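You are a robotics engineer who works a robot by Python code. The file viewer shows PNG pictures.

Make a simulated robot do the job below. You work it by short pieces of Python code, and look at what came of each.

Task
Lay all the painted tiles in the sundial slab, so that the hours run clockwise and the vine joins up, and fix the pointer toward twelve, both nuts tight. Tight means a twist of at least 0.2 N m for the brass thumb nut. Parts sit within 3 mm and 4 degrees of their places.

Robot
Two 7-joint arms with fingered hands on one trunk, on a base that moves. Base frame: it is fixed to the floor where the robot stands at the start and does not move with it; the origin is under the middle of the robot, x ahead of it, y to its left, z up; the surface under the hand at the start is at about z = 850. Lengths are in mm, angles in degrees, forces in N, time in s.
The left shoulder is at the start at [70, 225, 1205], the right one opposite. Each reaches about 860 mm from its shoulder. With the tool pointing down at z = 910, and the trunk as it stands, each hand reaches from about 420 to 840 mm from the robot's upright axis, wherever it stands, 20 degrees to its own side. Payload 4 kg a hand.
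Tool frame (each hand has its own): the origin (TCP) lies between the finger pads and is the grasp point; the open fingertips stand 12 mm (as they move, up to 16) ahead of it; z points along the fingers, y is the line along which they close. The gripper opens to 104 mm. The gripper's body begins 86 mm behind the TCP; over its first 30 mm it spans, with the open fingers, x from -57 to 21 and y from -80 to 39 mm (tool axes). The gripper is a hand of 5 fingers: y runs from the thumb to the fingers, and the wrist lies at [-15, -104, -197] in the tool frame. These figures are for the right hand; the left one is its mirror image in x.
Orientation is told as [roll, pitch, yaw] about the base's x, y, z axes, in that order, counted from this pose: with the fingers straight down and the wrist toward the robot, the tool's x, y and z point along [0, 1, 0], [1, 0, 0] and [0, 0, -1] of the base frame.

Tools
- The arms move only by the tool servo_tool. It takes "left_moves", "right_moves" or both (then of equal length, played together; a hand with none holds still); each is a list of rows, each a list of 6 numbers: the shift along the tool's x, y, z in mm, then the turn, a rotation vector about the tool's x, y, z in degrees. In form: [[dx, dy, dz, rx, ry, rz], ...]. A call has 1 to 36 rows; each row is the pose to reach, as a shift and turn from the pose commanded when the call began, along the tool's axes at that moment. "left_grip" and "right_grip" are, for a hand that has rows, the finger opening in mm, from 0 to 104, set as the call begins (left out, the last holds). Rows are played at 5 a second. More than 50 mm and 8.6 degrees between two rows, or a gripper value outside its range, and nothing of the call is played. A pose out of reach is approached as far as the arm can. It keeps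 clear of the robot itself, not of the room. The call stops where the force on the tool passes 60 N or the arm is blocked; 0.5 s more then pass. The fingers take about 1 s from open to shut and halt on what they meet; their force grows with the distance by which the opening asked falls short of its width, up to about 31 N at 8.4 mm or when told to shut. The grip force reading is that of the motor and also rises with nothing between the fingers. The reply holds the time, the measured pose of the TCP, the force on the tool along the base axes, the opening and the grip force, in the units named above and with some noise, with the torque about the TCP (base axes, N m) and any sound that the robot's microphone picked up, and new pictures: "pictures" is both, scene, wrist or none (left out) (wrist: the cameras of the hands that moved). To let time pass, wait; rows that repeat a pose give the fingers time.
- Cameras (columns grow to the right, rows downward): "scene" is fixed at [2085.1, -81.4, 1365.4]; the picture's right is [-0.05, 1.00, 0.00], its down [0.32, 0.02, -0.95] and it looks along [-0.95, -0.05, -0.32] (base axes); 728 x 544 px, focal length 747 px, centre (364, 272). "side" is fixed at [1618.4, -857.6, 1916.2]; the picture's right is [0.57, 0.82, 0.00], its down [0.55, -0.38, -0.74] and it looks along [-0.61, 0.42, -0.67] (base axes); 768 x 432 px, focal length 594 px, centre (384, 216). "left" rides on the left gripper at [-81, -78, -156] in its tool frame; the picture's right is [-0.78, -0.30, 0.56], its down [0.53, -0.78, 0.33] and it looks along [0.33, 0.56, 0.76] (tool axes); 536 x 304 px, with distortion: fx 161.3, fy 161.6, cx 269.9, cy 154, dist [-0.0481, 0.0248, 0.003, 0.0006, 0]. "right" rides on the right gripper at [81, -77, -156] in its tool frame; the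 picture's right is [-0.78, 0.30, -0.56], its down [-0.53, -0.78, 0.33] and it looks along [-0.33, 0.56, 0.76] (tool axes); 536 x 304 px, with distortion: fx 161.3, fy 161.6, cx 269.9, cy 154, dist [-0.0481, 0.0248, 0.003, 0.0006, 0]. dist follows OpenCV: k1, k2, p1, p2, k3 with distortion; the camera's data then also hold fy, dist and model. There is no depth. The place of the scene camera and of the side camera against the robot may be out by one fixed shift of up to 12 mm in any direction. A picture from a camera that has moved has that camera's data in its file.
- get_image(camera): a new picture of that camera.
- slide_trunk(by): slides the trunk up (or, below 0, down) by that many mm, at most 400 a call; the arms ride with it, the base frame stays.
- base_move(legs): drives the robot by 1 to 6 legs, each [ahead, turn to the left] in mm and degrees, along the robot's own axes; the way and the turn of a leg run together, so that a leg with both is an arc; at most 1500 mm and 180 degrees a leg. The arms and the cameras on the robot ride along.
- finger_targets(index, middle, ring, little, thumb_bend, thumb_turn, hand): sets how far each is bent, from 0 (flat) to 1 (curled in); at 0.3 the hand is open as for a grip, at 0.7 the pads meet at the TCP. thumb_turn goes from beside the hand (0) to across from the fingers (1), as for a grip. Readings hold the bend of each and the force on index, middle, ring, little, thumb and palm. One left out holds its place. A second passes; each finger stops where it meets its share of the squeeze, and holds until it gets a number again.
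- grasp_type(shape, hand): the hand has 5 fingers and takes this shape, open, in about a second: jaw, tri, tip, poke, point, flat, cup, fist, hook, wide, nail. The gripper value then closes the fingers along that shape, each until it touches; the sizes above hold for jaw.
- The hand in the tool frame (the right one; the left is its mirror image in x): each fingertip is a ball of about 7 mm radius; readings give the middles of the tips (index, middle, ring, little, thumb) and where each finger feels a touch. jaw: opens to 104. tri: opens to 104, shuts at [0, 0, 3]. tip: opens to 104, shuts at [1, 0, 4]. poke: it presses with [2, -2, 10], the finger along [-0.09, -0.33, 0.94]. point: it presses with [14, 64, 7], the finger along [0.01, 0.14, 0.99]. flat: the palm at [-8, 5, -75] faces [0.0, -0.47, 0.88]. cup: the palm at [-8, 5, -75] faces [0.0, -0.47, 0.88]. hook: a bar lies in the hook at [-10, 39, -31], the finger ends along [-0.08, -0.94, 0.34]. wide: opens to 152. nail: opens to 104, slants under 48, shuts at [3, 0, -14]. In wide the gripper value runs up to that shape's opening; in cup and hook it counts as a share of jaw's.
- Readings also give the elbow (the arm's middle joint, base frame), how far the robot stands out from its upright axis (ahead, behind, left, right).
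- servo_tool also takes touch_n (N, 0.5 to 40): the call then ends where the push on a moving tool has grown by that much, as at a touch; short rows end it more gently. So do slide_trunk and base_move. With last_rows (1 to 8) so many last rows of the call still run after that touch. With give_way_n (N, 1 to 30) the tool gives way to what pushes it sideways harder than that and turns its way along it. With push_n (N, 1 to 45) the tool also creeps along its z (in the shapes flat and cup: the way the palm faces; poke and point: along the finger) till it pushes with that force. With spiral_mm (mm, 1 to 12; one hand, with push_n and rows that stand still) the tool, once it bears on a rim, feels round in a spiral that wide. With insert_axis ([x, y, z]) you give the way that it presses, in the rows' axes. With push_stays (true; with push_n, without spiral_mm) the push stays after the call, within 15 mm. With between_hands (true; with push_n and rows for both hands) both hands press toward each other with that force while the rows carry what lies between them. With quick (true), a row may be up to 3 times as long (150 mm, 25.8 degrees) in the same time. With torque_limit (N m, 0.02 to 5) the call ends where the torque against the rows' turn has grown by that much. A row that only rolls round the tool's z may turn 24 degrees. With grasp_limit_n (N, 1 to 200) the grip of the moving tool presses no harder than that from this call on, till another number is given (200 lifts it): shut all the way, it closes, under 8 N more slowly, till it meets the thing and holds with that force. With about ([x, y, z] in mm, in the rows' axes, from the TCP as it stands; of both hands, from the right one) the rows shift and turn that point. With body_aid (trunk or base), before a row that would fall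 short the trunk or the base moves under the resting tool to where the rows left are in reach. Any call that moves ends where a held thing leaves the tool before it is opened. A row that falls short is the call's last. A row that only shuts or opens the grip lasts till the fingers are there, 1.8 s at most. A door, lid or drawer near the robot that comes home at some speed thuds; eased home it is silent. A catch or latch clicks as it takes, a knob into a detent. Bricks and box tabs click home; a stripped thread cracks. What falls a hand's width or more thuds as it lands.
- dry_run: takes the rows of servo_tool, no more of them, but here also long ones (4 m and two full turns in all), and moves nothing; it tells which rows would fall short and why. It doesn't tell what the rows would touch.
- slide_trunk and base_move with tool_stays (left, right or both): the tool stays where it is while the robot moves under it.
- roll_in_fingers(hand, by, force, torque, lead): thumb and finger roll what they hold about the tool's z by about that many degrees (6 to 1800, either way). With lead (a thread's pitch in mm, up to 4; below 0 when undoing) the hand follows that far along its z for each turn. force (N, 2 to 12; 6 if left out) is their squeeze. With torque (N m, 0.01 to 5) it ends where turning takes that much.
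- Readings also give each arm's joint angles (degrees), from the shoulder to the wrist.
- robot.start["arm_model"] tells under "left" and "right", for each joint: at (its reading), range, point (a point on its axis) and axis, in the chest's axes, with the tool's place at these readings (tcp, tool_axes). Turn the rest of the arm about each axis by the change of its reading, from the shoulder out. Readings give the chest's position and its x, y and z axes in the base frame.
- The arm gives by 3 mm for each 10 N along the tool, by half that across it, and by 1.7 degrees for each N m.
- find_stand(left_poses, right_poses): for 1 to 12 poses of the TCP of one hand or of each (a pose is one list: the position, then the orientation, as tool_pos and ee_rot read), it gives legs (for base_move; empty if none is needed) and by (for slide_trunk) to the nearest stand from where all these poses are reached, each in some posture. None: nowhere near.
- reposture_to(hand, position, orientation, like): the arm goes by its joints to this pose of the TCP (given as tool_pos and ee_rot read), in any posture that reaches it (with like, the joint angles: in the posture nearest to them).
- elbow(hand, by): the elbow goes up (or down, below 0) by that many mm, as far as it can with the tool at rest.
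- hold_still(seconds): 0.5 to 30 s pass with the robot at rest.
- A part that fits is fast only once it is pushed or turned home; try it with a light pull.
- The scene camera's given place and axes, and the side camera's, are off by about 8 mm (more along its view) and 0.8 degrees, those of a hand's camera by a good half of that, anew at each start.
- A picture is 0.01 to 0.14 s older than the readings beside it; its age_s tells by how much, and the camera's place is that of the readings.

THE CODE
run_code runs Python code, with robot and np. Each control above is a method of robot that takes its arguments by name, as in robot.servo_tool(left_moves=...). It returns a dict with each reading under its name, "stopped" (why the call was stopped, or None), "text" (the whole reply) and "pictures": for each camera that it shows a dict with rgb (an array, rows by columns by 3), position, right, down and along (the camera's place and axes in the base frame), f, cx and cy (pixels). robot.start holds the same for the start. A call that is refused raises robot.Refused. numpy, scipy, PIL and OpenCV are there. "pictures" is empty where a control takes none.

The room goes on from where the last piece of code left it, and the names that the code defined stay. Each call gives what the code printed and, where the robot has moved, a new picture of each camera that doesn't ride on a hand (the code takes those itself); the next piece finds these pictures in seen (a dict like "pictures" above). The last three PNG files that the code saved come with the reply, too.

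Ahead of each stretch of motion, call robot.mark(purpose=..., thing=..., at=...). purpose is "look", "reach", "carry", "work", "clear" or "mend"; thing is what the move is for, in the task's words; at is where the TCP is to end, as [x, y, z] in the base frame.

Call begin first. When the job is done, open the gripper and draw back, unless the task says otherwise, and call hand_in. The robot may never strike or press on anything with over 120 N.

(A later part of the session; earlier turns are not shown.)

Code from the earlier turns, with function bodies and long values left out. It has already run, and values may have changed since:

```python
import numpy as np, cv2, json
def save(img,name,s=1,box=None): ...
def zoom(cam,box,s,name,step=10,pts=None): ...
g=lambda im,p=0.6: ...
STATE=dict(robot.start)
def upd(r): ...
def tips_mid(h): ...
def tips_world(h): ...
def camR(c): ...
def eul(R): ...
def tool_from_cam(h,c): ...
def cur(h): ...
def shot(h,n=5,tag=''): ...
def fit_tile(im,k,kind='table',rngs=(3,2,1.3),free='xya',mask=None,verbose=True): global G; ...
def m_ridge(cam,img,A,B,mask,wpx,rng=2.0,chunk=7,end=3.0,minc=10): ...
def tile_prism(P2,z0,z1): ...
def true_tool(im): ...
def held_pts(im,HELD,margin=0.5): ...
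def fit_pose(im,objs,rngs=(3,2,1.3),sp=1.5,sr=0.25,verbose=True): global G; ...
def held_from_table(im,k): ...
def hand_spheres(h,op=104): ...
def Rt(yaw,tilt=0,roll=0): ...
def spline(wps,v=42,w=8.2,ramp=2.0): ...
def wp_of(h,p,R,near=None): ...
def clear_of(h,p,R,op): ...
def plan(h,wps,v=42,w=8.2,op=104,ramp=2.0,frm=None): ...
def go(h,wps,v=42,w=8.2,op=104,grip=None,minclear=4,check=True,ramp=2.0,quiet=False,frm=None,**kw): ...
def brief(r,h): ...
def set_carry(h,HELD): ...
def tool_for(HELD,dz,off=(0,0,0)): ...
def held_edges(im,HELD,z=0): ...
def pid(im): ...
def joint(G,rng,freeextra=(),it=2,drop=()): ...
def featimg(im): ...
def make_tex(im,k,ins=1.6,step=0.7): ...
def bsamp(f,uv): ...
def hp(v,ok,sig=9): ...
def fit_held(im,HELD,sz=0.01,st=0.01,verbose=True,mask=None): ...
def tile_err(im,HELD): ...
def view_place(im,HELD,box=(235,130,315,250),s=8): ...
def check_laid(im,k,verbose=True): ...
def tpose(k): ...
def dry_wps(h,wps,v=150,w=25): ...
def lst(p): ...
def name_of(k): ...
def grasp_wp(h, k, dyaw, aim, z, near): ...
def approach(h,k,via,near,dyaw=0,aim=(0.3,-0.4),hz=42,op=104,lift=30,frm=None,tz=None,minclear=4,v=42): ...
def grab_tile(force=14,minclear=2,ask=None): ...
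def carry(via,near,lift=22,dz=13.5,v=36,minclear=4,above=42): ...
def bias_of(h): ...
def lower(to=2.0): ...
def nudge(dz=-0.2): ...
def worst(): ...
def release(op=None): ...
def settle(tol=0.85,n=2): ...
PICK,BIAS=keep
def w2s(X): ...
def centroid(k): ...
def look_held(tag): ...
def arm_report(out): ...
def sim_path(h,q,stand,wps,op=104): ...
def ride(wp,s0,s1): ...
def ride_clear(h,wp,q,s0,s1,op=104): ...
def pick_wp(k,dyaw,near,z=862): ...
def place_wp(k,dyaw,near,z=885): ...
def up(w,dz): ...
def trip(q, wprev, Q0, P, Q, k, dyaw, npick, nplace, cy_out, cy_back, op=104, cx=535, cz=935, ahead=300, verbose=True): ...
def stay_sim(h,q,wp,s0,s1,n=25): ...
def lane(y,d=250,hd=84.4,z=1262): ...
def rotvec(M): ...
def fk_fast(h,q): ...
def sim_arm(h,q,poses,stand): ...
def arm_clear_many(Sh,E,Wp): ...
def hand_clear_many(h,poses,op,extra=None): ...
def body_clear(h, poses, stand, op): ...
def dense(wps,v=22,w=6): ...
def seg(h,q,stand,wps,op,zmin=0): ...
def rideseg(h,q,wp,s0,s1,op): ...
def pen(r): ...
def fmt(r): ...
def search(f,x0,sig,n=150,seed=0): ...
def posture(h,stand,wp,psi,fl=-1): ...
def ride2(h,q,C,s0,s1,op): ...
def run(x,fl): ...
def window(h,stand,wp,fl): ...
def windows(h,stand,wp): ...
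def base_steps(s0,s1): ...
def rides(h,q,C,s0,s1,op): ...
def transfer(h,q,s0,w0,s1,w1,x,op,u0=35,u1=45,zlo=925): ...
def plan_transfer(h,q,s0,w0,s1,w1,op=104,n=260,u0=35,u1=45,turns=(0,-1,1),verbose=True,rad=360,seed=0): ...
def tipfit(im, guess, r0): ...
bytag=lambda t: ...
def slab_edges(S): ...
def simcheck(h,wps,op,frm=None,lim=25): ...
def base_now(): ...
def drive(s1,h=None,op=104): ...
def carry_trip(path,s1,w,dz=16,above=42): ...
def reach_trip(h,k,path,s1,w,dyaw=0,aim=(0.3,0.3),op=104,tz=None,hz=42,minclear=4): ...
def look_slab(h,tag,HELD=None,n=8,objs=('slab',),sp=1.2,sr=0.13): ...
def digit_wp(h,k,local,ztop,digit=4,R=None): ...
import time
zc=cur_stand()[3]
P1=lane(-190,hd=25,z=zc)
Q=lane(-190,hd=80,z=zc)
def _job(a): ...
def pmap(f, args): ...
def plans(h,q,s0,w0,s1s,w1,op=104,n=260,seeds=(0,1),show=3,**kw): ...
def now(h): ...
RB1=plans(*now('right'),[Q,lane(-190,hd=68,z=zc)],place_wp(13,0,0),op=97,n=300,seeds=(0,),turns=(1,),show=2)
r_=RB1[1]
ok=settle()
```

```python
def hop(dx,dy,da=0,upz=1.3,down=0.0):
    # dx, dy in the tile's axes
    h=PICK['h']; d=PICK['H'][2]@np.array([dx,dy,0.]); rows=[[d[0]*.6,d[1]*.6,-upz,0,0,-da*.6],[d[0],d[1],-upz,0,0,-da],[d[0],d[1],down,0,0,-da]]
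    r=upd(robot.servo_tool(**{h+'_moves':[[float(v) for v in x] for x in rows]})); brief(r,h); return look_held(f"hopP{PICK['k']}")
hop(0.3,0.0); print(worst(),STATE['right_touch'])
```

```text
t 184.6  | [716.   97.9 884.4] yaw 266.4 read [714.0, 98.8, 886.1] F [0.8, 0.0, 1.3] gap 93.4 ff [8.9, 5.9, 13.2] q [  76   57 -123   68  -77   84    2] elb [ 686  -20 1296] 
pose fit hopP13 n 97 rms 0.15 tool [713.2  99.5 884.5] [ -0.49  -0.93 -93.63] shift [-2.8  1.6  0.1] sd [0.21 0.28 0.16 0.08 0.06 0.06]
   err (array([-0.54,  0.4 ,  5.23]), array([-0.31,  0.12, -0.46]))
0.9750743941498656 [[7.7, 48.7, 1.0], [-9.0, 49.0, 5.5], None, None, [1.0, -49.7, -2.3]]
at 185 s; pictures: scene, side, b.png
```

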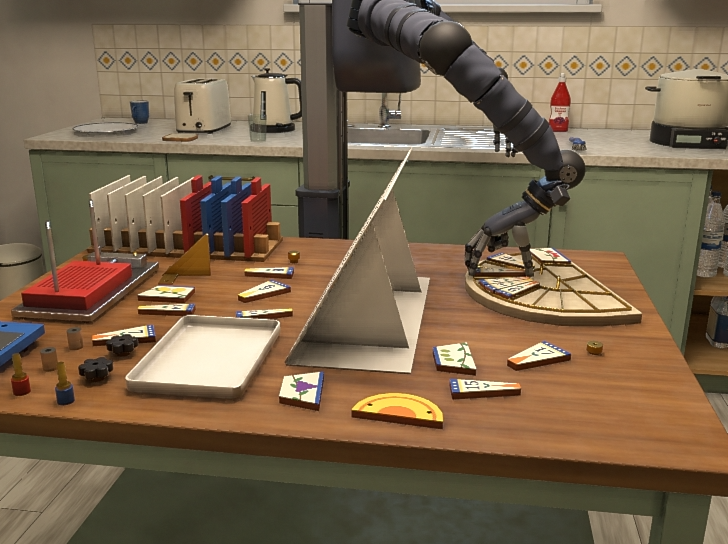

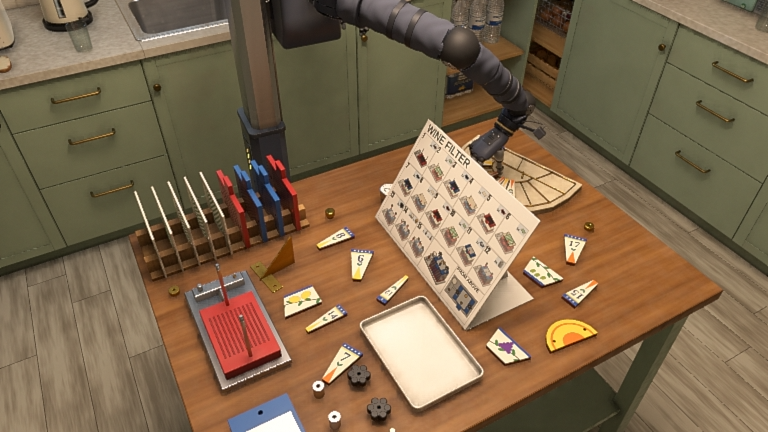

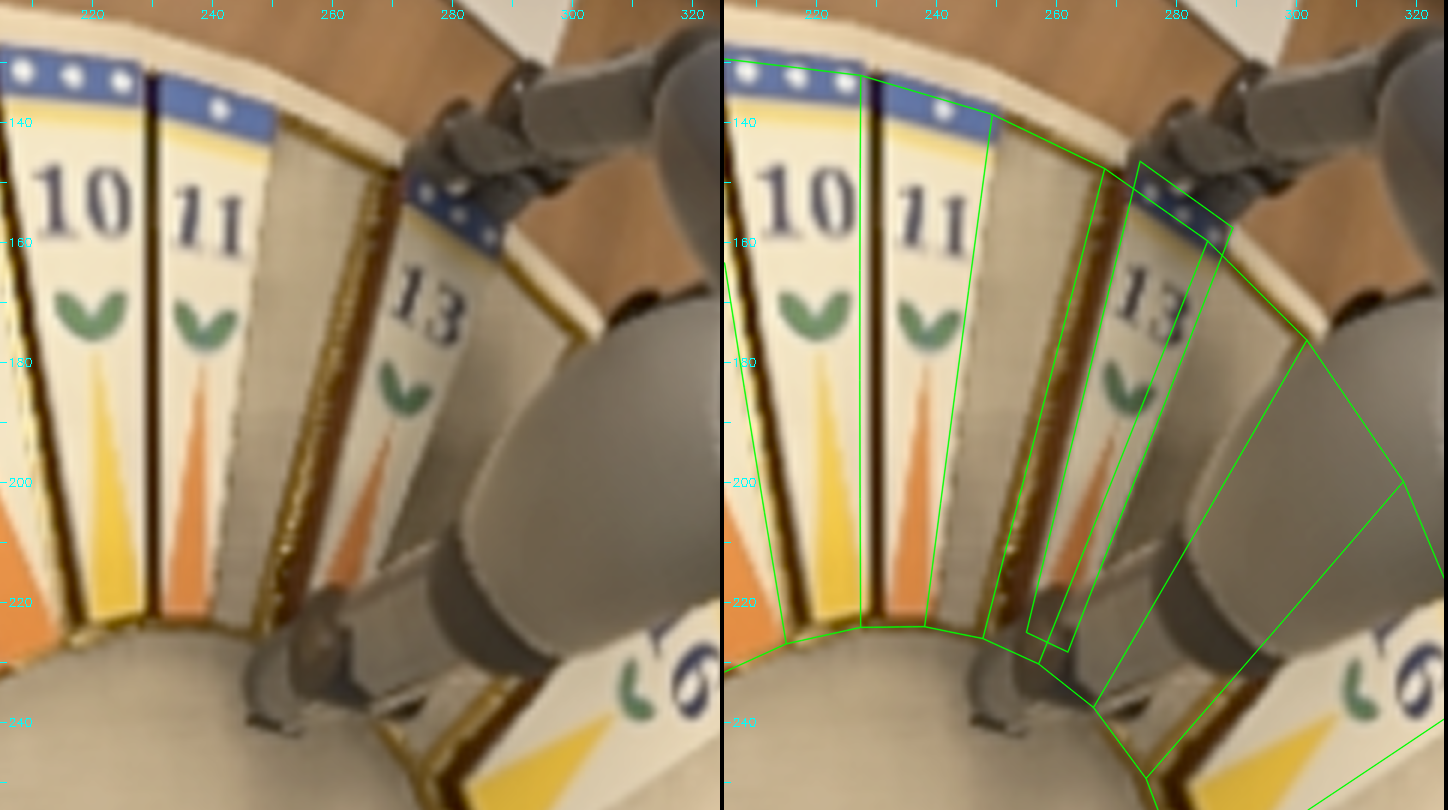

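```python
hop(0.8,-0.65,da=0.2,upz=3.0,down=-0.3); print(worst(),STATE['right_touch'])
if worst()<0.65: im=release()
```

```text
t 185.5  | [715.2  98.2 884.6] yaw 266.5 read [713.8, 98.5, 884.4] F [0.4, 0.5, -0.6] gap 93.3 ff [9.1, 4.4, 13.2] q [  76   57 -122   68  -77   84    2] elb [ 689  -19 1293] 
pose fit hopP13 n 98 rms 0.16 tool [713.2  98.8 884.4] [ -0.5   -0.86 -93.64] shift [-2.   0.5 -0.2] sd [0.22 0.28 0.16 0.08 0.07 0.06]
   err (array([-0.06, -0.15,  5.18]), array([ 0.27,  0.2 , -0.47]))
0.35708709161945185 [[8.7, 47.9, 1.1], [-9.8, 47.5, 4.5], None, None, [-0.3, -50.2, -2.0]]
t 187.8  | [715.1  98.1 884.8] yaw 266.5 read [713.7, 98.5, 884.6] F [-0.3, -0.2, -0.1] gap 101.3 ff [0.1, 0.0, 0.0] q [  76   57 -122   69  -77   84    2] elb [ 689  -19 1293] 
pose fit rel13 n 98 rms 0.16 tool [713.1  98.8 884.6] [ -0.5   -0.83 -93.62] shift [-2.   0.6 -0.2] sd [0.22 0.28 0.16 0.08 0.06 0.06]
held fit rel13 dx dy dz da dpitch droll [ 0.33 -0.61  0.45  0.12 -0.03  0.26] ncc 0.971 n 2688
laid 13 (array([ 0.33, -0.61,  0.45]), array([ 0.12, -0.03,  0.26]))
at 188 s; pictures: scene, side, b.png, c.png
```

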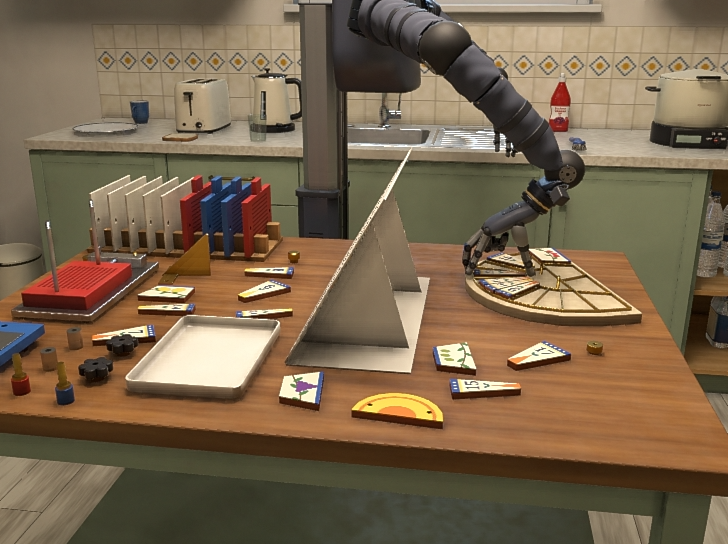

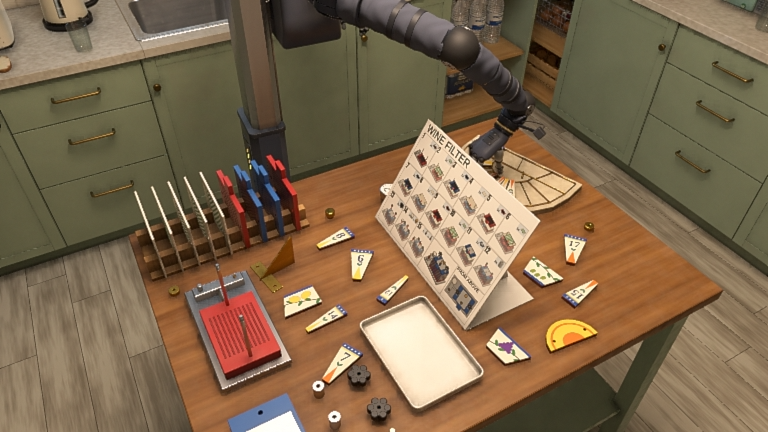

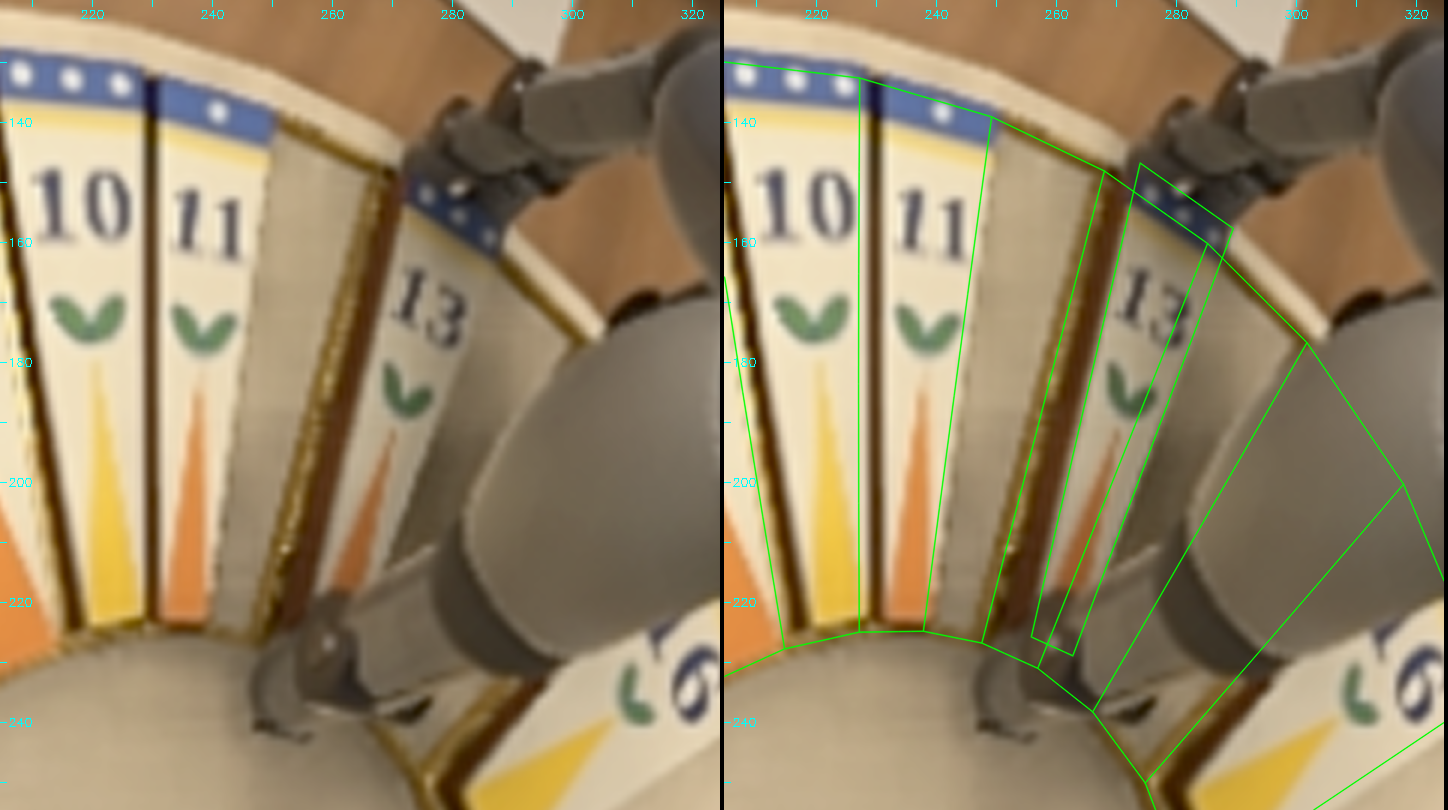

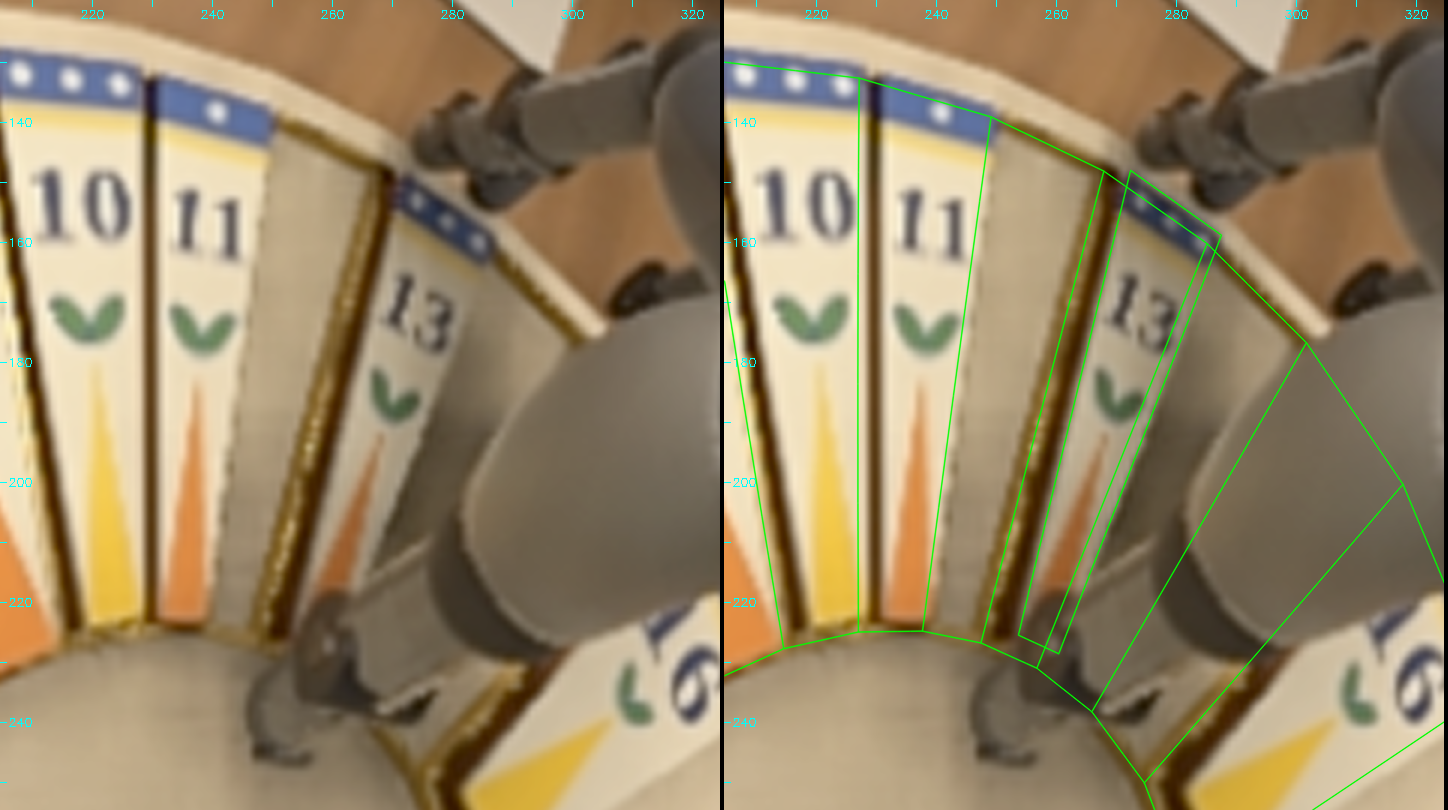

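```python
BIAS['right']=(0.2,-0.1,0)
def settle(tol=0.8,n=3):
    for i in range(n):
        print('   worst edge %.2f'%worst())
        if worst()<=tol: return True
        e,a=PICK['e']; b=bias_of(PICK['h']); hop(b[0]-e[0],b[1]-e[1],da=-a[0],upz=2.8,down=-0.2)
    print('   worst edge %.2f'%worst()); return worst()<=tol
t0=time.time()
RA=plans(*now('right'),[P1,lane(-190,hd=35,z=zc),lane(-240,hd=40,z=zc),lane(-190,hd=15,z=zc)],pick_wp(12,0,0),n=300,seeds=(0,),u0=25,show=4)
for r_ in RA[:2]:
    print('--- from',r_['s'])
    r_['next']=plans('right',r_['q'],r_['s'],r_['w'],[Q,lane(-190,hd=68,z=zc)],place_wp(12,0,0),op=97,n=250,seeds=(0,),show=2)
print(time.time()-t0)
```

```text
[151, -240, 40, 1351] cost 37 yaw 266->286 [590, 46, 988, 289, 534, 43, 1023, 299, 726, -277, 973, 275]
    m16(J6) arm 84 card hand 29 stud2 body 173 err 1 dq 7 n 7 q [93, 60, -123, 126, -89, 99, 28]
    m90(J0) arm 58 card hand 31 racktab body 99 err 0 dq 0 n 6 q [93, 60, -123, 126, -89, 99, 28]
    m16(J6) arm 44 card hand 33 card body 187 err 1 dq 6 n 11 q [73, 43, -125, 52, -103, 71, -42]
[155, -190, 25, 1351] cost 41 yaw 266->286 [568, 76, 987, 299, 473, 67, 1013, 323, 754, -277, 1019, 288]
    m15(J6) arm 84 card hand 28 stud2 body 131 err 1 dq 7 n 9 q [91, 44, -123, 129, -95, 100, 25]
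    m90(J0) arm 84 card hand 29 racktab body 99 err 0 dq 0 n 7 q [91, 44, -123, 129, -95, 100, 25]
    m15(J6) arm 44 card hand 34 racktab body 145 err 1 dq 6 n 13 q [71, 24, -123, 37, -104, 71, -53]
[155, -190, 35, 1351] cost 42 yaw 266->286 [529, 13, 953, 296, 441, 22, 997, 275, 732, -307, 993, 262]
    m25(J6) arm 68 card hand 28 stud2 body 113 err 1 dq 8 n 10 q [84, 51, -118, 126, -79, 86, 57]
    m90(J0) arm 58 card hand 34 card body 99 err 0 dq 0 n 5 q [84, 51, -118, 126, -79, 86, 57]
    m17(J6) arm 44 card hand 36 tray body 126 err 1 dq 6 n 14 q [73, 42, -124, 53, -106, 70, -44]
[155, -190, 15, 1351] cost 112 yaw 266->286 [550, 180, 997, 293, 400, 80, 984, 343, 723, -284, 998, 261]
    m17(J6) arm 86 card hand 28 stud2 body 105 err 1 dq 4 n 12 q [87, 24, -125, 127, -100, 98, 24]
    m90(J0) arm 85 card hand 32 rack body 99 err 0 dq 0 n 8 q [87, 24, -125, 127, -100, 98, 24]
    m6(J4) arm 52 card hand 33 tray body 127 err 13 dq 30 n 14 q [79, 24, -128, 60, -105, 74, -40]
--- from (np.float64(150.59219628598873), np.float64(-240.0), 40, 1351.0)
[155, -190, 80, 1351] cost 34 yaw 286->278 [674, -311, 974, 277, 505, -248, 953, 266, 555, 79, 956, 303]
    m19(J6) arm 52 card hand 33 tray body 132 err 1 dq 6 n 14 q [79, 40, -121, 123, -93, 92, 42]
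    m90(J0) arm 57 card hand 56 card body 99 err 0 dq 0 n 7 q [79, 40, -121, 123, -93, 92, 42]
    m22(J6) arm 83 card hand 33 stud2 body 142 err 1 dq 6 n 11 q [76, 56, -123, 68, -84, 84, -6]
[155, -190, 68, 1351] cost 34 yaw 286->278 [736, -308, 976, 295, 534, -225, 981, 272, 571, 79, 940, 312]
    m17(J6) arm 52 card hand 32 tray body 142 err 1 dq 7 n 13 q [83, 39, -118, 122, -91, 97, 33]
    m90(J0) arm 71 card hand 40 card body 99 err 0 dq 0 n 8 q [83, 39, -118, 122, -91, 97, 33]
    m17(J6) arm 68 card hand 27 stud2 body 157 err 1 dq 7 n 10 q [74, 38, -117, 55, -86, 89, -10]
--- from (np.float64(155.4493714080677), np.float64(-190.0), 25, 1351.0)
[155, -190, 68, 1351] cost 32 yaw 286->278 [739, -281, 990, 262, 514, -235, 1011, 254, 601, 54, 997, 284]
    m15(J6) arm 52 card hand 32 tray body 120 err 1 dq 6 n 14 q [87, 33, -115, 121, -82, 98, 40]
    m90(J0) arm 83 card hand 38 card body 99 err 0 dq 0 n 5 q [87, 33, -115, 121, -82, 98, 40]
    m16(J6) arm 69 card hand 39 stud2 body 132 err 1 dq 7 n 11 q [74, 38, -119, 55, -86, 89, -10]
[155, -190, 80, 1351] cost 33 yaw 286->278 [785, -333, 954, 264, 515, -281, 975, 253, 545, 63, 982, 296]
    m19(J6) arm 52 card hand 26 rack body 134 err 1 dq 6 n 13 q [83, 40, -120, 123, -91, 95, 38]
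    m90(J0) arm 63 card hand 33 card body 99 err 0 dq 0 n 6 q [83, 40, -120, 123, -91, 95, 38]
    m20(J6) arm 83 card hand 37 stud2 body 142 err 1 dq 6 n 11 q [76, 56, -123, 68, -84, 84, -6]
65.10407590866089
at 188 s; pictures: none, as the robot has not moved
```

```python
r_=RA[1]; im=reach_trip('right',12,r_['path'],r_['s'],r_['w'],aim=(0.0,0.3))
```

```text
rows 10 clear (24.6, 'stud2', 0.13) t 190.2  | [ 470.3   64.  1013.4] yaw 323.2 read [469.8, 65.0, 1013.9] F [0.5, -0.1, 0.1] gap 101.3 ff [0.1, 0.1, 0.0] q [  90   43 -122  129  -95  100   25] elb [ 644   56 1346] 
legs [[0, -55.3]] -> [157.5, -189.9, 25.1]  edge dist 248
   sim m14(J6) arm 64 card hand 36 racktab body 148 err 1 dq 6 n 12 q [77, 30, -123, 48, -106, 75, -49]
rows 11 clear (20.3, 'tray', 0.98) t 195.9  | [ 885.6 -327.1  903.4] yaw 286.0 read [885.6, -325.7, 903.5] F [-0.5, -0.1, 0.3] gap 101.3 ff [0.0, 0.1, 0.0] q [  77   30 -122   50 -107   75  -49] elb [ 639 -380 1279] 
table 12 [(np.float64(888.51), np.float64(1.39), np.float64(0.12)), (np.float64(-331.03), np.float64(-3.98), np.float64(0.28)), (np.float64(-74.27), np.float64(0.04), np.float64(0.22))] n 30 rms 0.08
at 196 s; pictures: scene, side, a.png
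```

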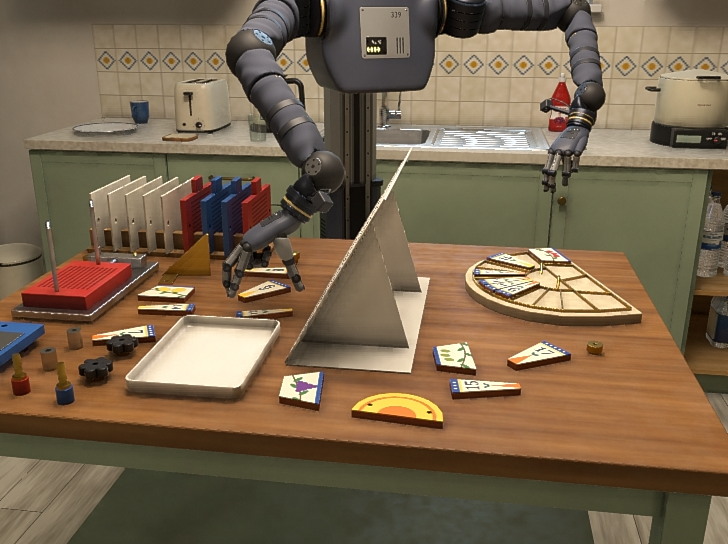

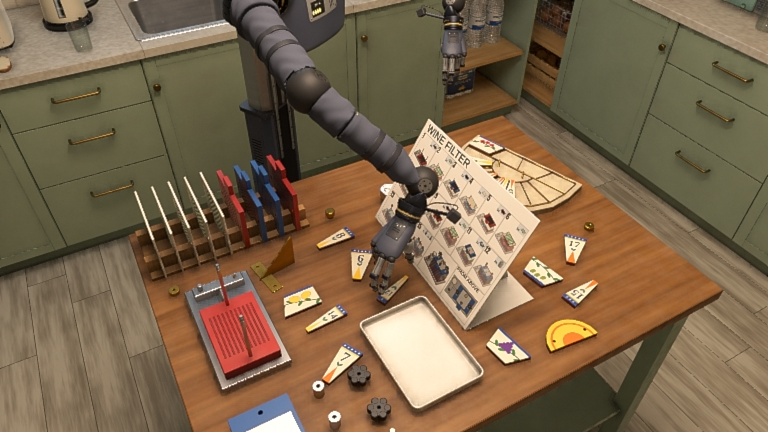

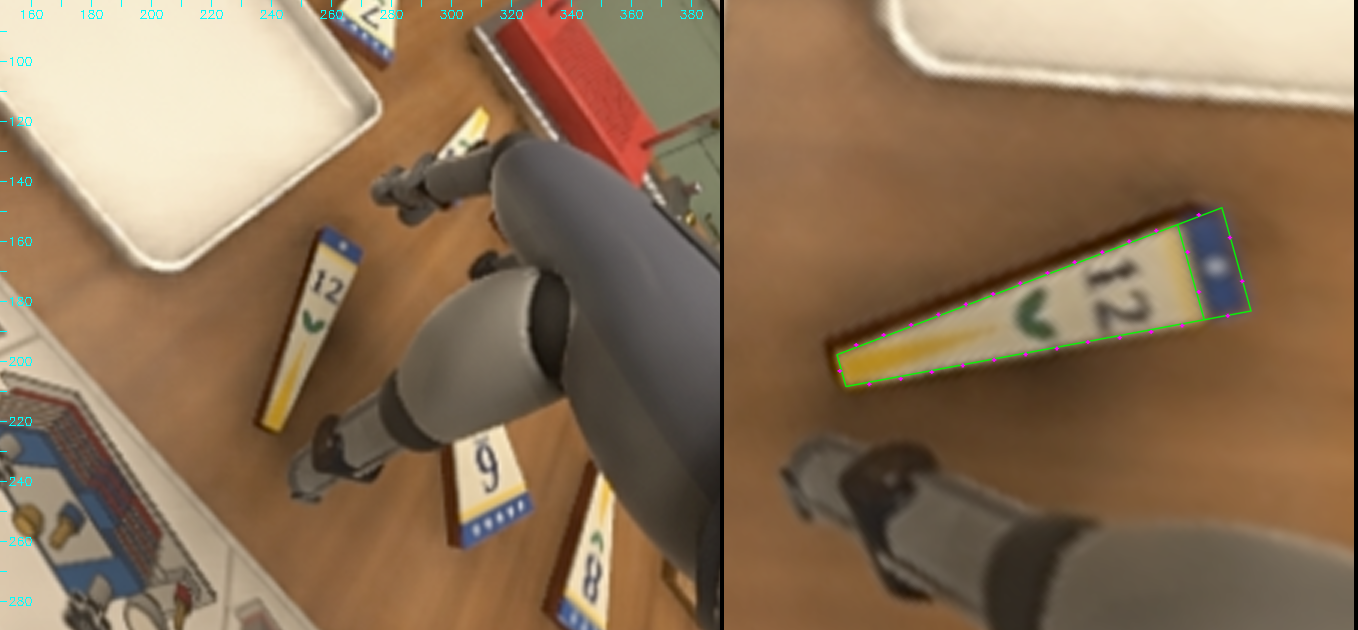

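```python
H=grab_tile()
save(zoom(g(PICK['imc']['rgb'],0.8),(190,110,340,270),5,None),'b.png')
RB=plans(*now('right'),[lane(-190,hd=68,z=zc),lane(-190,hd=60,z=zc)],place_wp(12,0,0),op=97,n=300,seeds=(0,1),show=4)
```

```text
rows 12 clear (11.9, 'tray', 0.86) t 199.0 stopped in row 12 (right hand): the force on the tool changed by as much as was asked; the | [ 888.4 -330.4  859.6] yaw 285.5 read [889.1, -330.1, 859.6] F [-1.3, 0.2, 1.6] gap 101.5 ff [0.1, 0.9, 0.1] q [  70   25 -121   36 -106   71  -53] elb [ 626 -353 1238] 
t 199.9  | [ 888.9 -330.1  860.1] yaw 285.5 read [889.1, -329.8, 860.1] F [0.2, -0.3, 2.3] gap 96.3 ff [7.8, 5.5, 13.6] q [  70   25 -121   36 -106   71  -53] elb [ 628 -358 1238] 
[[8.1, 51.2, 0.0], [-9.4, 51.0, 3.5], None, None, [0.3, -48.3, -1.4]]
z by pose -1.37 held fit closed12 dx dy dz da dpitch droll [ 2.01 -0.72  0.    0.62 -0.   -0.  ] ncc 0.971 n 2140
held fit closed12 dx dy dz da dpitch droll [-0.04  0.04  0.07  0.01 -0.   -0.  ] ncc 0.970 n 2057
in tool [-1.26  2.79 -0.84]
[155, -190, 68, 1351] cost 30 yaw 286->278 [703, -323, 996, 277, 531, -297, 979, 265, 604, 97, 936, 296]
    m15(J6) arm 53 card hand 26 rack body 133 err 1 dq 7 n 13 q [83, 42, -121, 126, -98, 99, 29]
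    m90(J0) arm 64 card hand 32 card body 99 err 0 dq 0 n 5 q [83, 42, -121, 126, -98, 99, 29]
    m17(J6) arm 66 card hand 27 stud2 body 150 err 1 dq 6 n 10 q [73, 38, -116, 55, -88, 90, -10]
[155, -190, 60, 1351] cost 32 yaw 286->278 [737, -331, 980, 275, 530, -287, 1012, 247, 652, 78, 945, 258]
    m14(J6) arm 53 card hand 27 rack body 133 err 1 dq 7 n 13 q [86, 45, -116, 124, -85, 98, 39]
    m90(J0) arm 67 card hand 32 card body 99 err 0 dq 0 n 4 q [86, 45, -116, 124, -85, 98, 39]
    m17(J6) arm 53 card hand 33 stud2 body 147 err 1 dq 8 n 10 q [72, 24, -116, 42, -88, 92, -16]
[155, -190, 68, 1351] cost 33 yaw 286->278 [734, -295, 982, 280, 494, -221, 991, 248, 571, 66, 985, 294]
    m14(J6) arm 53 card hand 30 tray body 121 err 1 dq 7 n 14 q [80, 31, -112, 118, -83, 97, 47]
    m90(J0) arm 74 card hand 51 card body 99 err 0 dq 0 n 5 q [80, 31, -112, 118, -83, 97, 47]
    m15(J6) arm 65 card hand 38 stud2 body 131 err 1 dq 7 n 11 q [73, 38, -115, 55, -88, 90, -10]
[155, -190, 60, 1351] cost 36 yaw 286->278 [698, -286, 990, 280, 498, -223, 977, 253, 649, 56, 973, 306]
    m14(J6) arm 53 card hand 30 tray body 130 err 1 dq 7 n 14 q [79, 30, -113, 117, -87, 97, 43]
    m90(J0) arm 63 card hand 49 card body 99 err 0 dq 0 n 4 q [79, 30, -113, 117, -87, 97, 43]
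    m15(J6) arm 51 card hand 32 card body 140 err 1 dq 9 n 11 q [72, 24, -115, 42, -89, 93, -16]
at 200 s; pictures: scene, side, b.png
```

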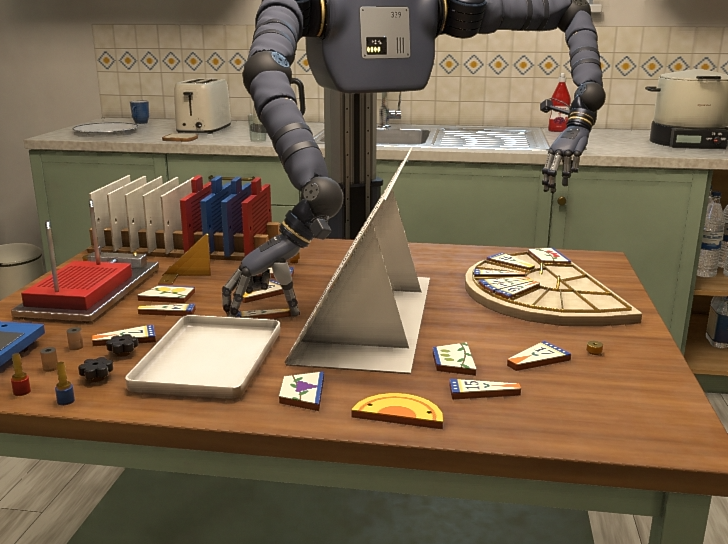

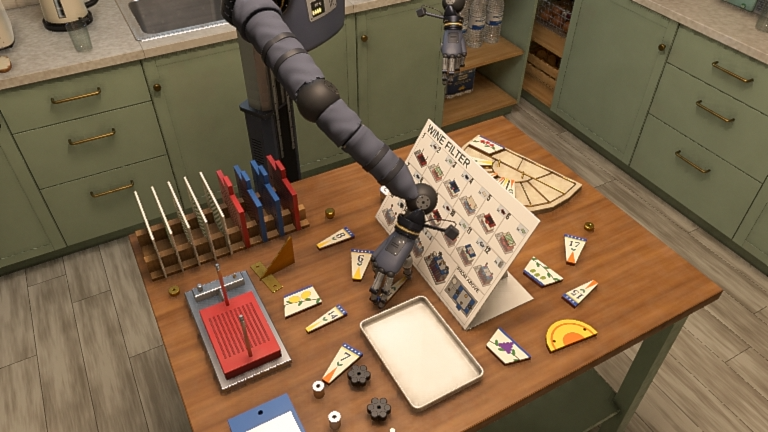

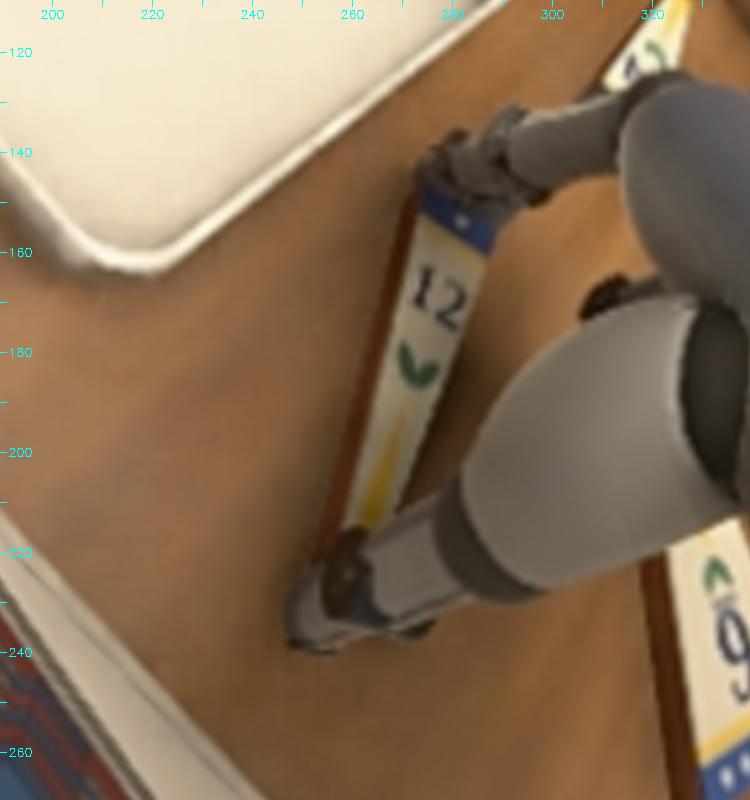

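```python
r_=RB[2]; e=carry_trip(r_['path'],r_['s'],r_['w'])
assert abs(e[0][0])<6 and abs(e[0][1])<6 and 12<e[0][2]<21
lower(); print(worst(),STATE['right_touch'])
```

```text
rows 15 clear (14.2, 'tray', 0.0) t 203.4  | [ 495.  -222.2  990.1] yaw 248.3 read [494.4, -219.6, 992.4] F [0.2, -0.6, -0.3] gap 96.4 ff [7.6, 5.3, 13.0] q [  80   30 -112  119  -84   97   47] elb [ 642 -379 1295] 
legs [[0, 42.9]] -> [155.3, -189.6, 67.6]  edge dist 250
   sim m15(J6) arm 72 card hand 134 gauge body 131 err 1 dq 7 n 11 q [73, 38, -115, 55, -88, 91, -10]
rows 13 clear (32.1, 'stud2', 0.85) t 208.8  | [734.5 104.6 895.2] yaw 276.9 read [733.8, 105.8, 896.2] F [-0.5, 0.1, -1.5] gap 96.1 ff [8.3, 4.9, 13.3] q [  74   38 -115   56  -88   92   -9] elb [ 664  -42 1270] 
pose fit hoverP12 n 125 rms 0.15 tool [733.1 105.2 895.6] [ -0.17  -1.02 -83.06] shift [-1.4  0.6  0.4] sd [0.2  0.29 0.18 0.08 0.06 0.06]
held fit hoverP12 dx dy dz da dpitch droll [ 0.15 -0.08 -0.08 -0.28  0.73 -1.74] ncc 0.964 n 2049
   tile tilted in hand by 1.9
   err (array([-4.95, -0.5 , 16.18]), array([-0.1 ,  0.88, -1.97]))
rows 8 clear (39.9, 'stud2', 0.0) t 210.9 stopped in row 8 (right hand): the force on the tool changed by as much as was asked; the  | [736.1  97.7 884.6] yaw 277.1 read [734.2, 98.5, 886.6] F [0.8, -0.3, -0.6] gap 96.1 ff [7.8, 5.0, 12.7] q [  73   38 -116   56  -89   91   -7] elb [ 668  -42 1265] 
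pose fit touchP12 n 81 rms 0.16 tool [733.4  98.9 885.1] [  1.72  -1.81 -82.95] shift [-2.7  1.2  0.6] sd [0.23 0.29 0.22 0.08 0.08 0.08]
   err (array([ 0.92, -0.92,  5.72]), array([ 0.19,  0.06, -0.09]))
0.9085940527554078 [[9.0, 48.9, 2.0], [-8.3, 48.6, 4.9], None, None, [1.2, -48.9, -2.3]]
at 211 s; pictures: scene, side, b.png
```

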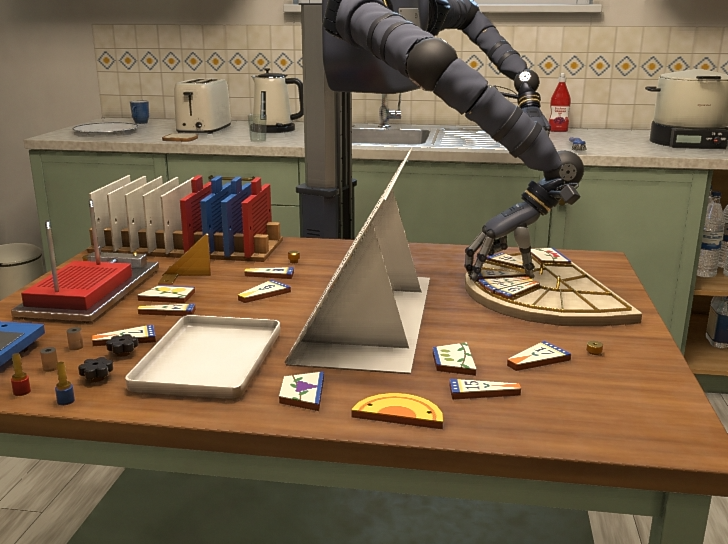

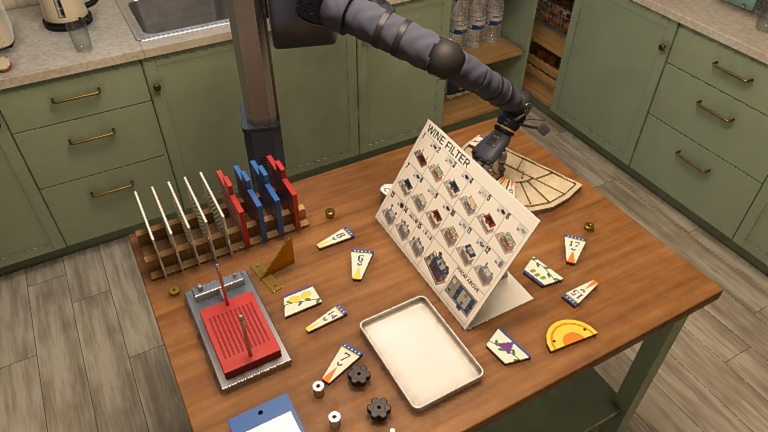

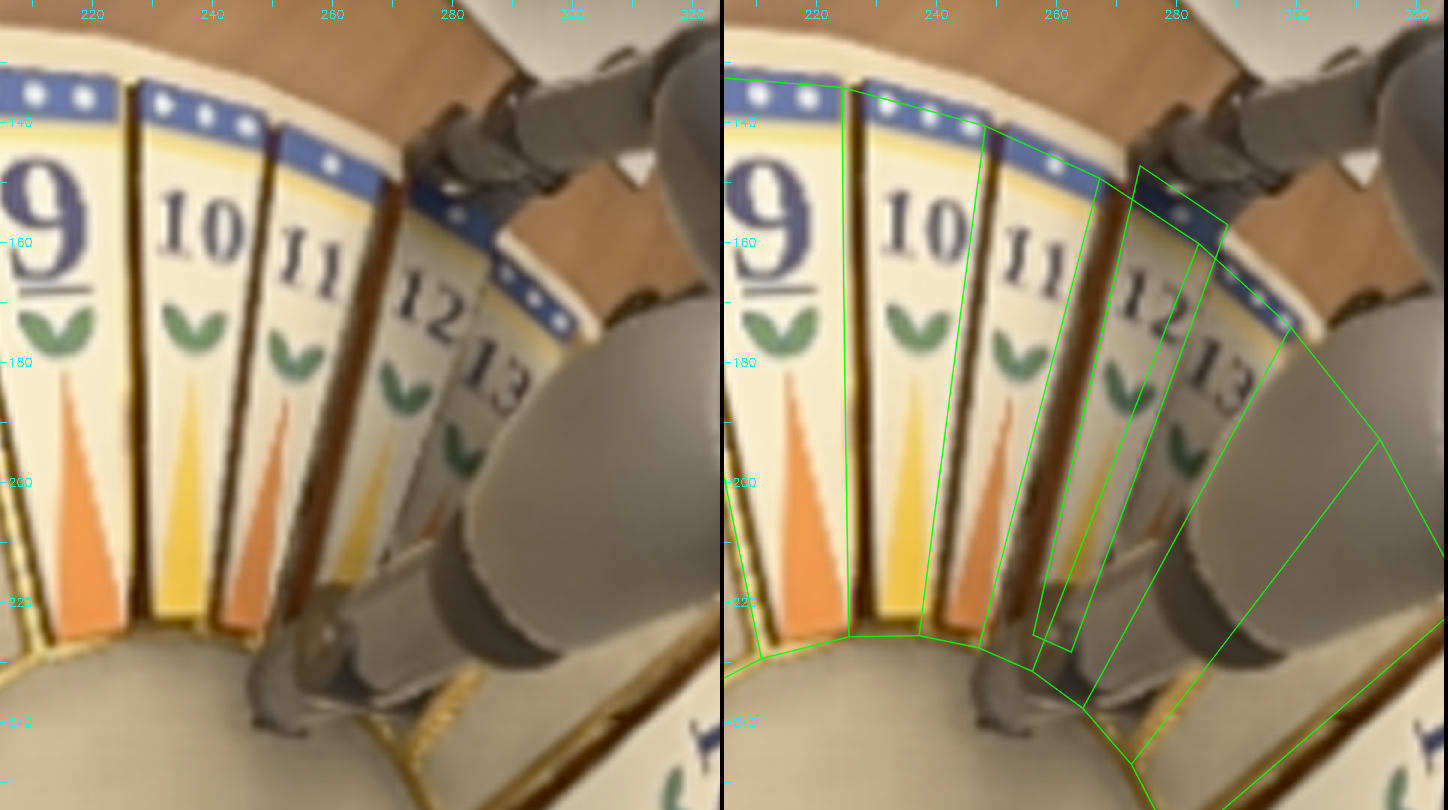

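```python
ok=settle(tol=0.7,n=2)
if ok: im=release()
```

```text
worst edge 0.91
t 212.0  | [735.1  99.1 885.9] yaw 276.9 read [735.0, 100.5, 887.9] F [0.1, 0.4, 0.5] gap 96.1 ff [7.7, 4.9, 12.6] q [  73   38 -116   56  -89   91   -7] elb [ 665  -41 1265] 
pose fit hopP12 n 84 rms 0.16 tool [733.2 100.6 886. ] [  1.73  -1.79 -83.1 ] shift [-1.8  1.5  0.1] sd [0.23 0.29 0.2  0.08 0.08 0.07]
   err (array([-0.8 , -1.  ,  6.61]), array([-0.13,  0.08, -0.08]))
   worst edge 1.10
t 212.9  | [736.7  98.6 885.3] yaw 276.9 read [734.9, 98.9, 887.0] F [-0.2, 0.7, 0.0] gap 96.1 ff [7.7, 5.0, 12.7] q [  73   38 -116   56  -89   91   -7] elb [ 664  -41 1264] 
pose fit hopP12 n 81 rms 0.16 tool [734.5  99.9 886.3] [  1.69  -1.81 -83.12] shift [-2.3  1.3  1. ] sd [0.23 0.29 0.21 0.08 0.08 0.08]
   err (array([0.03, 0.12, 6.92]), array([-0.18,  0.06, -0.12]))
   worst edge 0.39
t 214.6  | [736.7  98.7 885.5] yaw 277.0 read [734.8, 98.9, 887.2] F [-0.8, -0.6, -0.5] gap 103.2 ff [0.0, 0.0, 0.0] q [  73   38 -116   56  -89   91   -7] elb [ 665  -41 1268] 
pose fit rel12 n 82 rms 0.16 tool [734.5  99.9 886.5] [  1.72  -1.81 -83.08] shift [-2.2  1.2  1. ] sd [0.22 0.29 0.21 0.08 0.08 0.07]
held fit rel12 dx dy dz da dpitch droll [ 0.32 -0.08  0.46  0.25  0.26 -1.13] ncc 0.966 n 2494
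laid 12 (array([ 0.32, -0.08,  0.46]), array([ 0.25,  0.26, -1.13]))
at 215 s; pictures: scene, side, b.png, c.png
```

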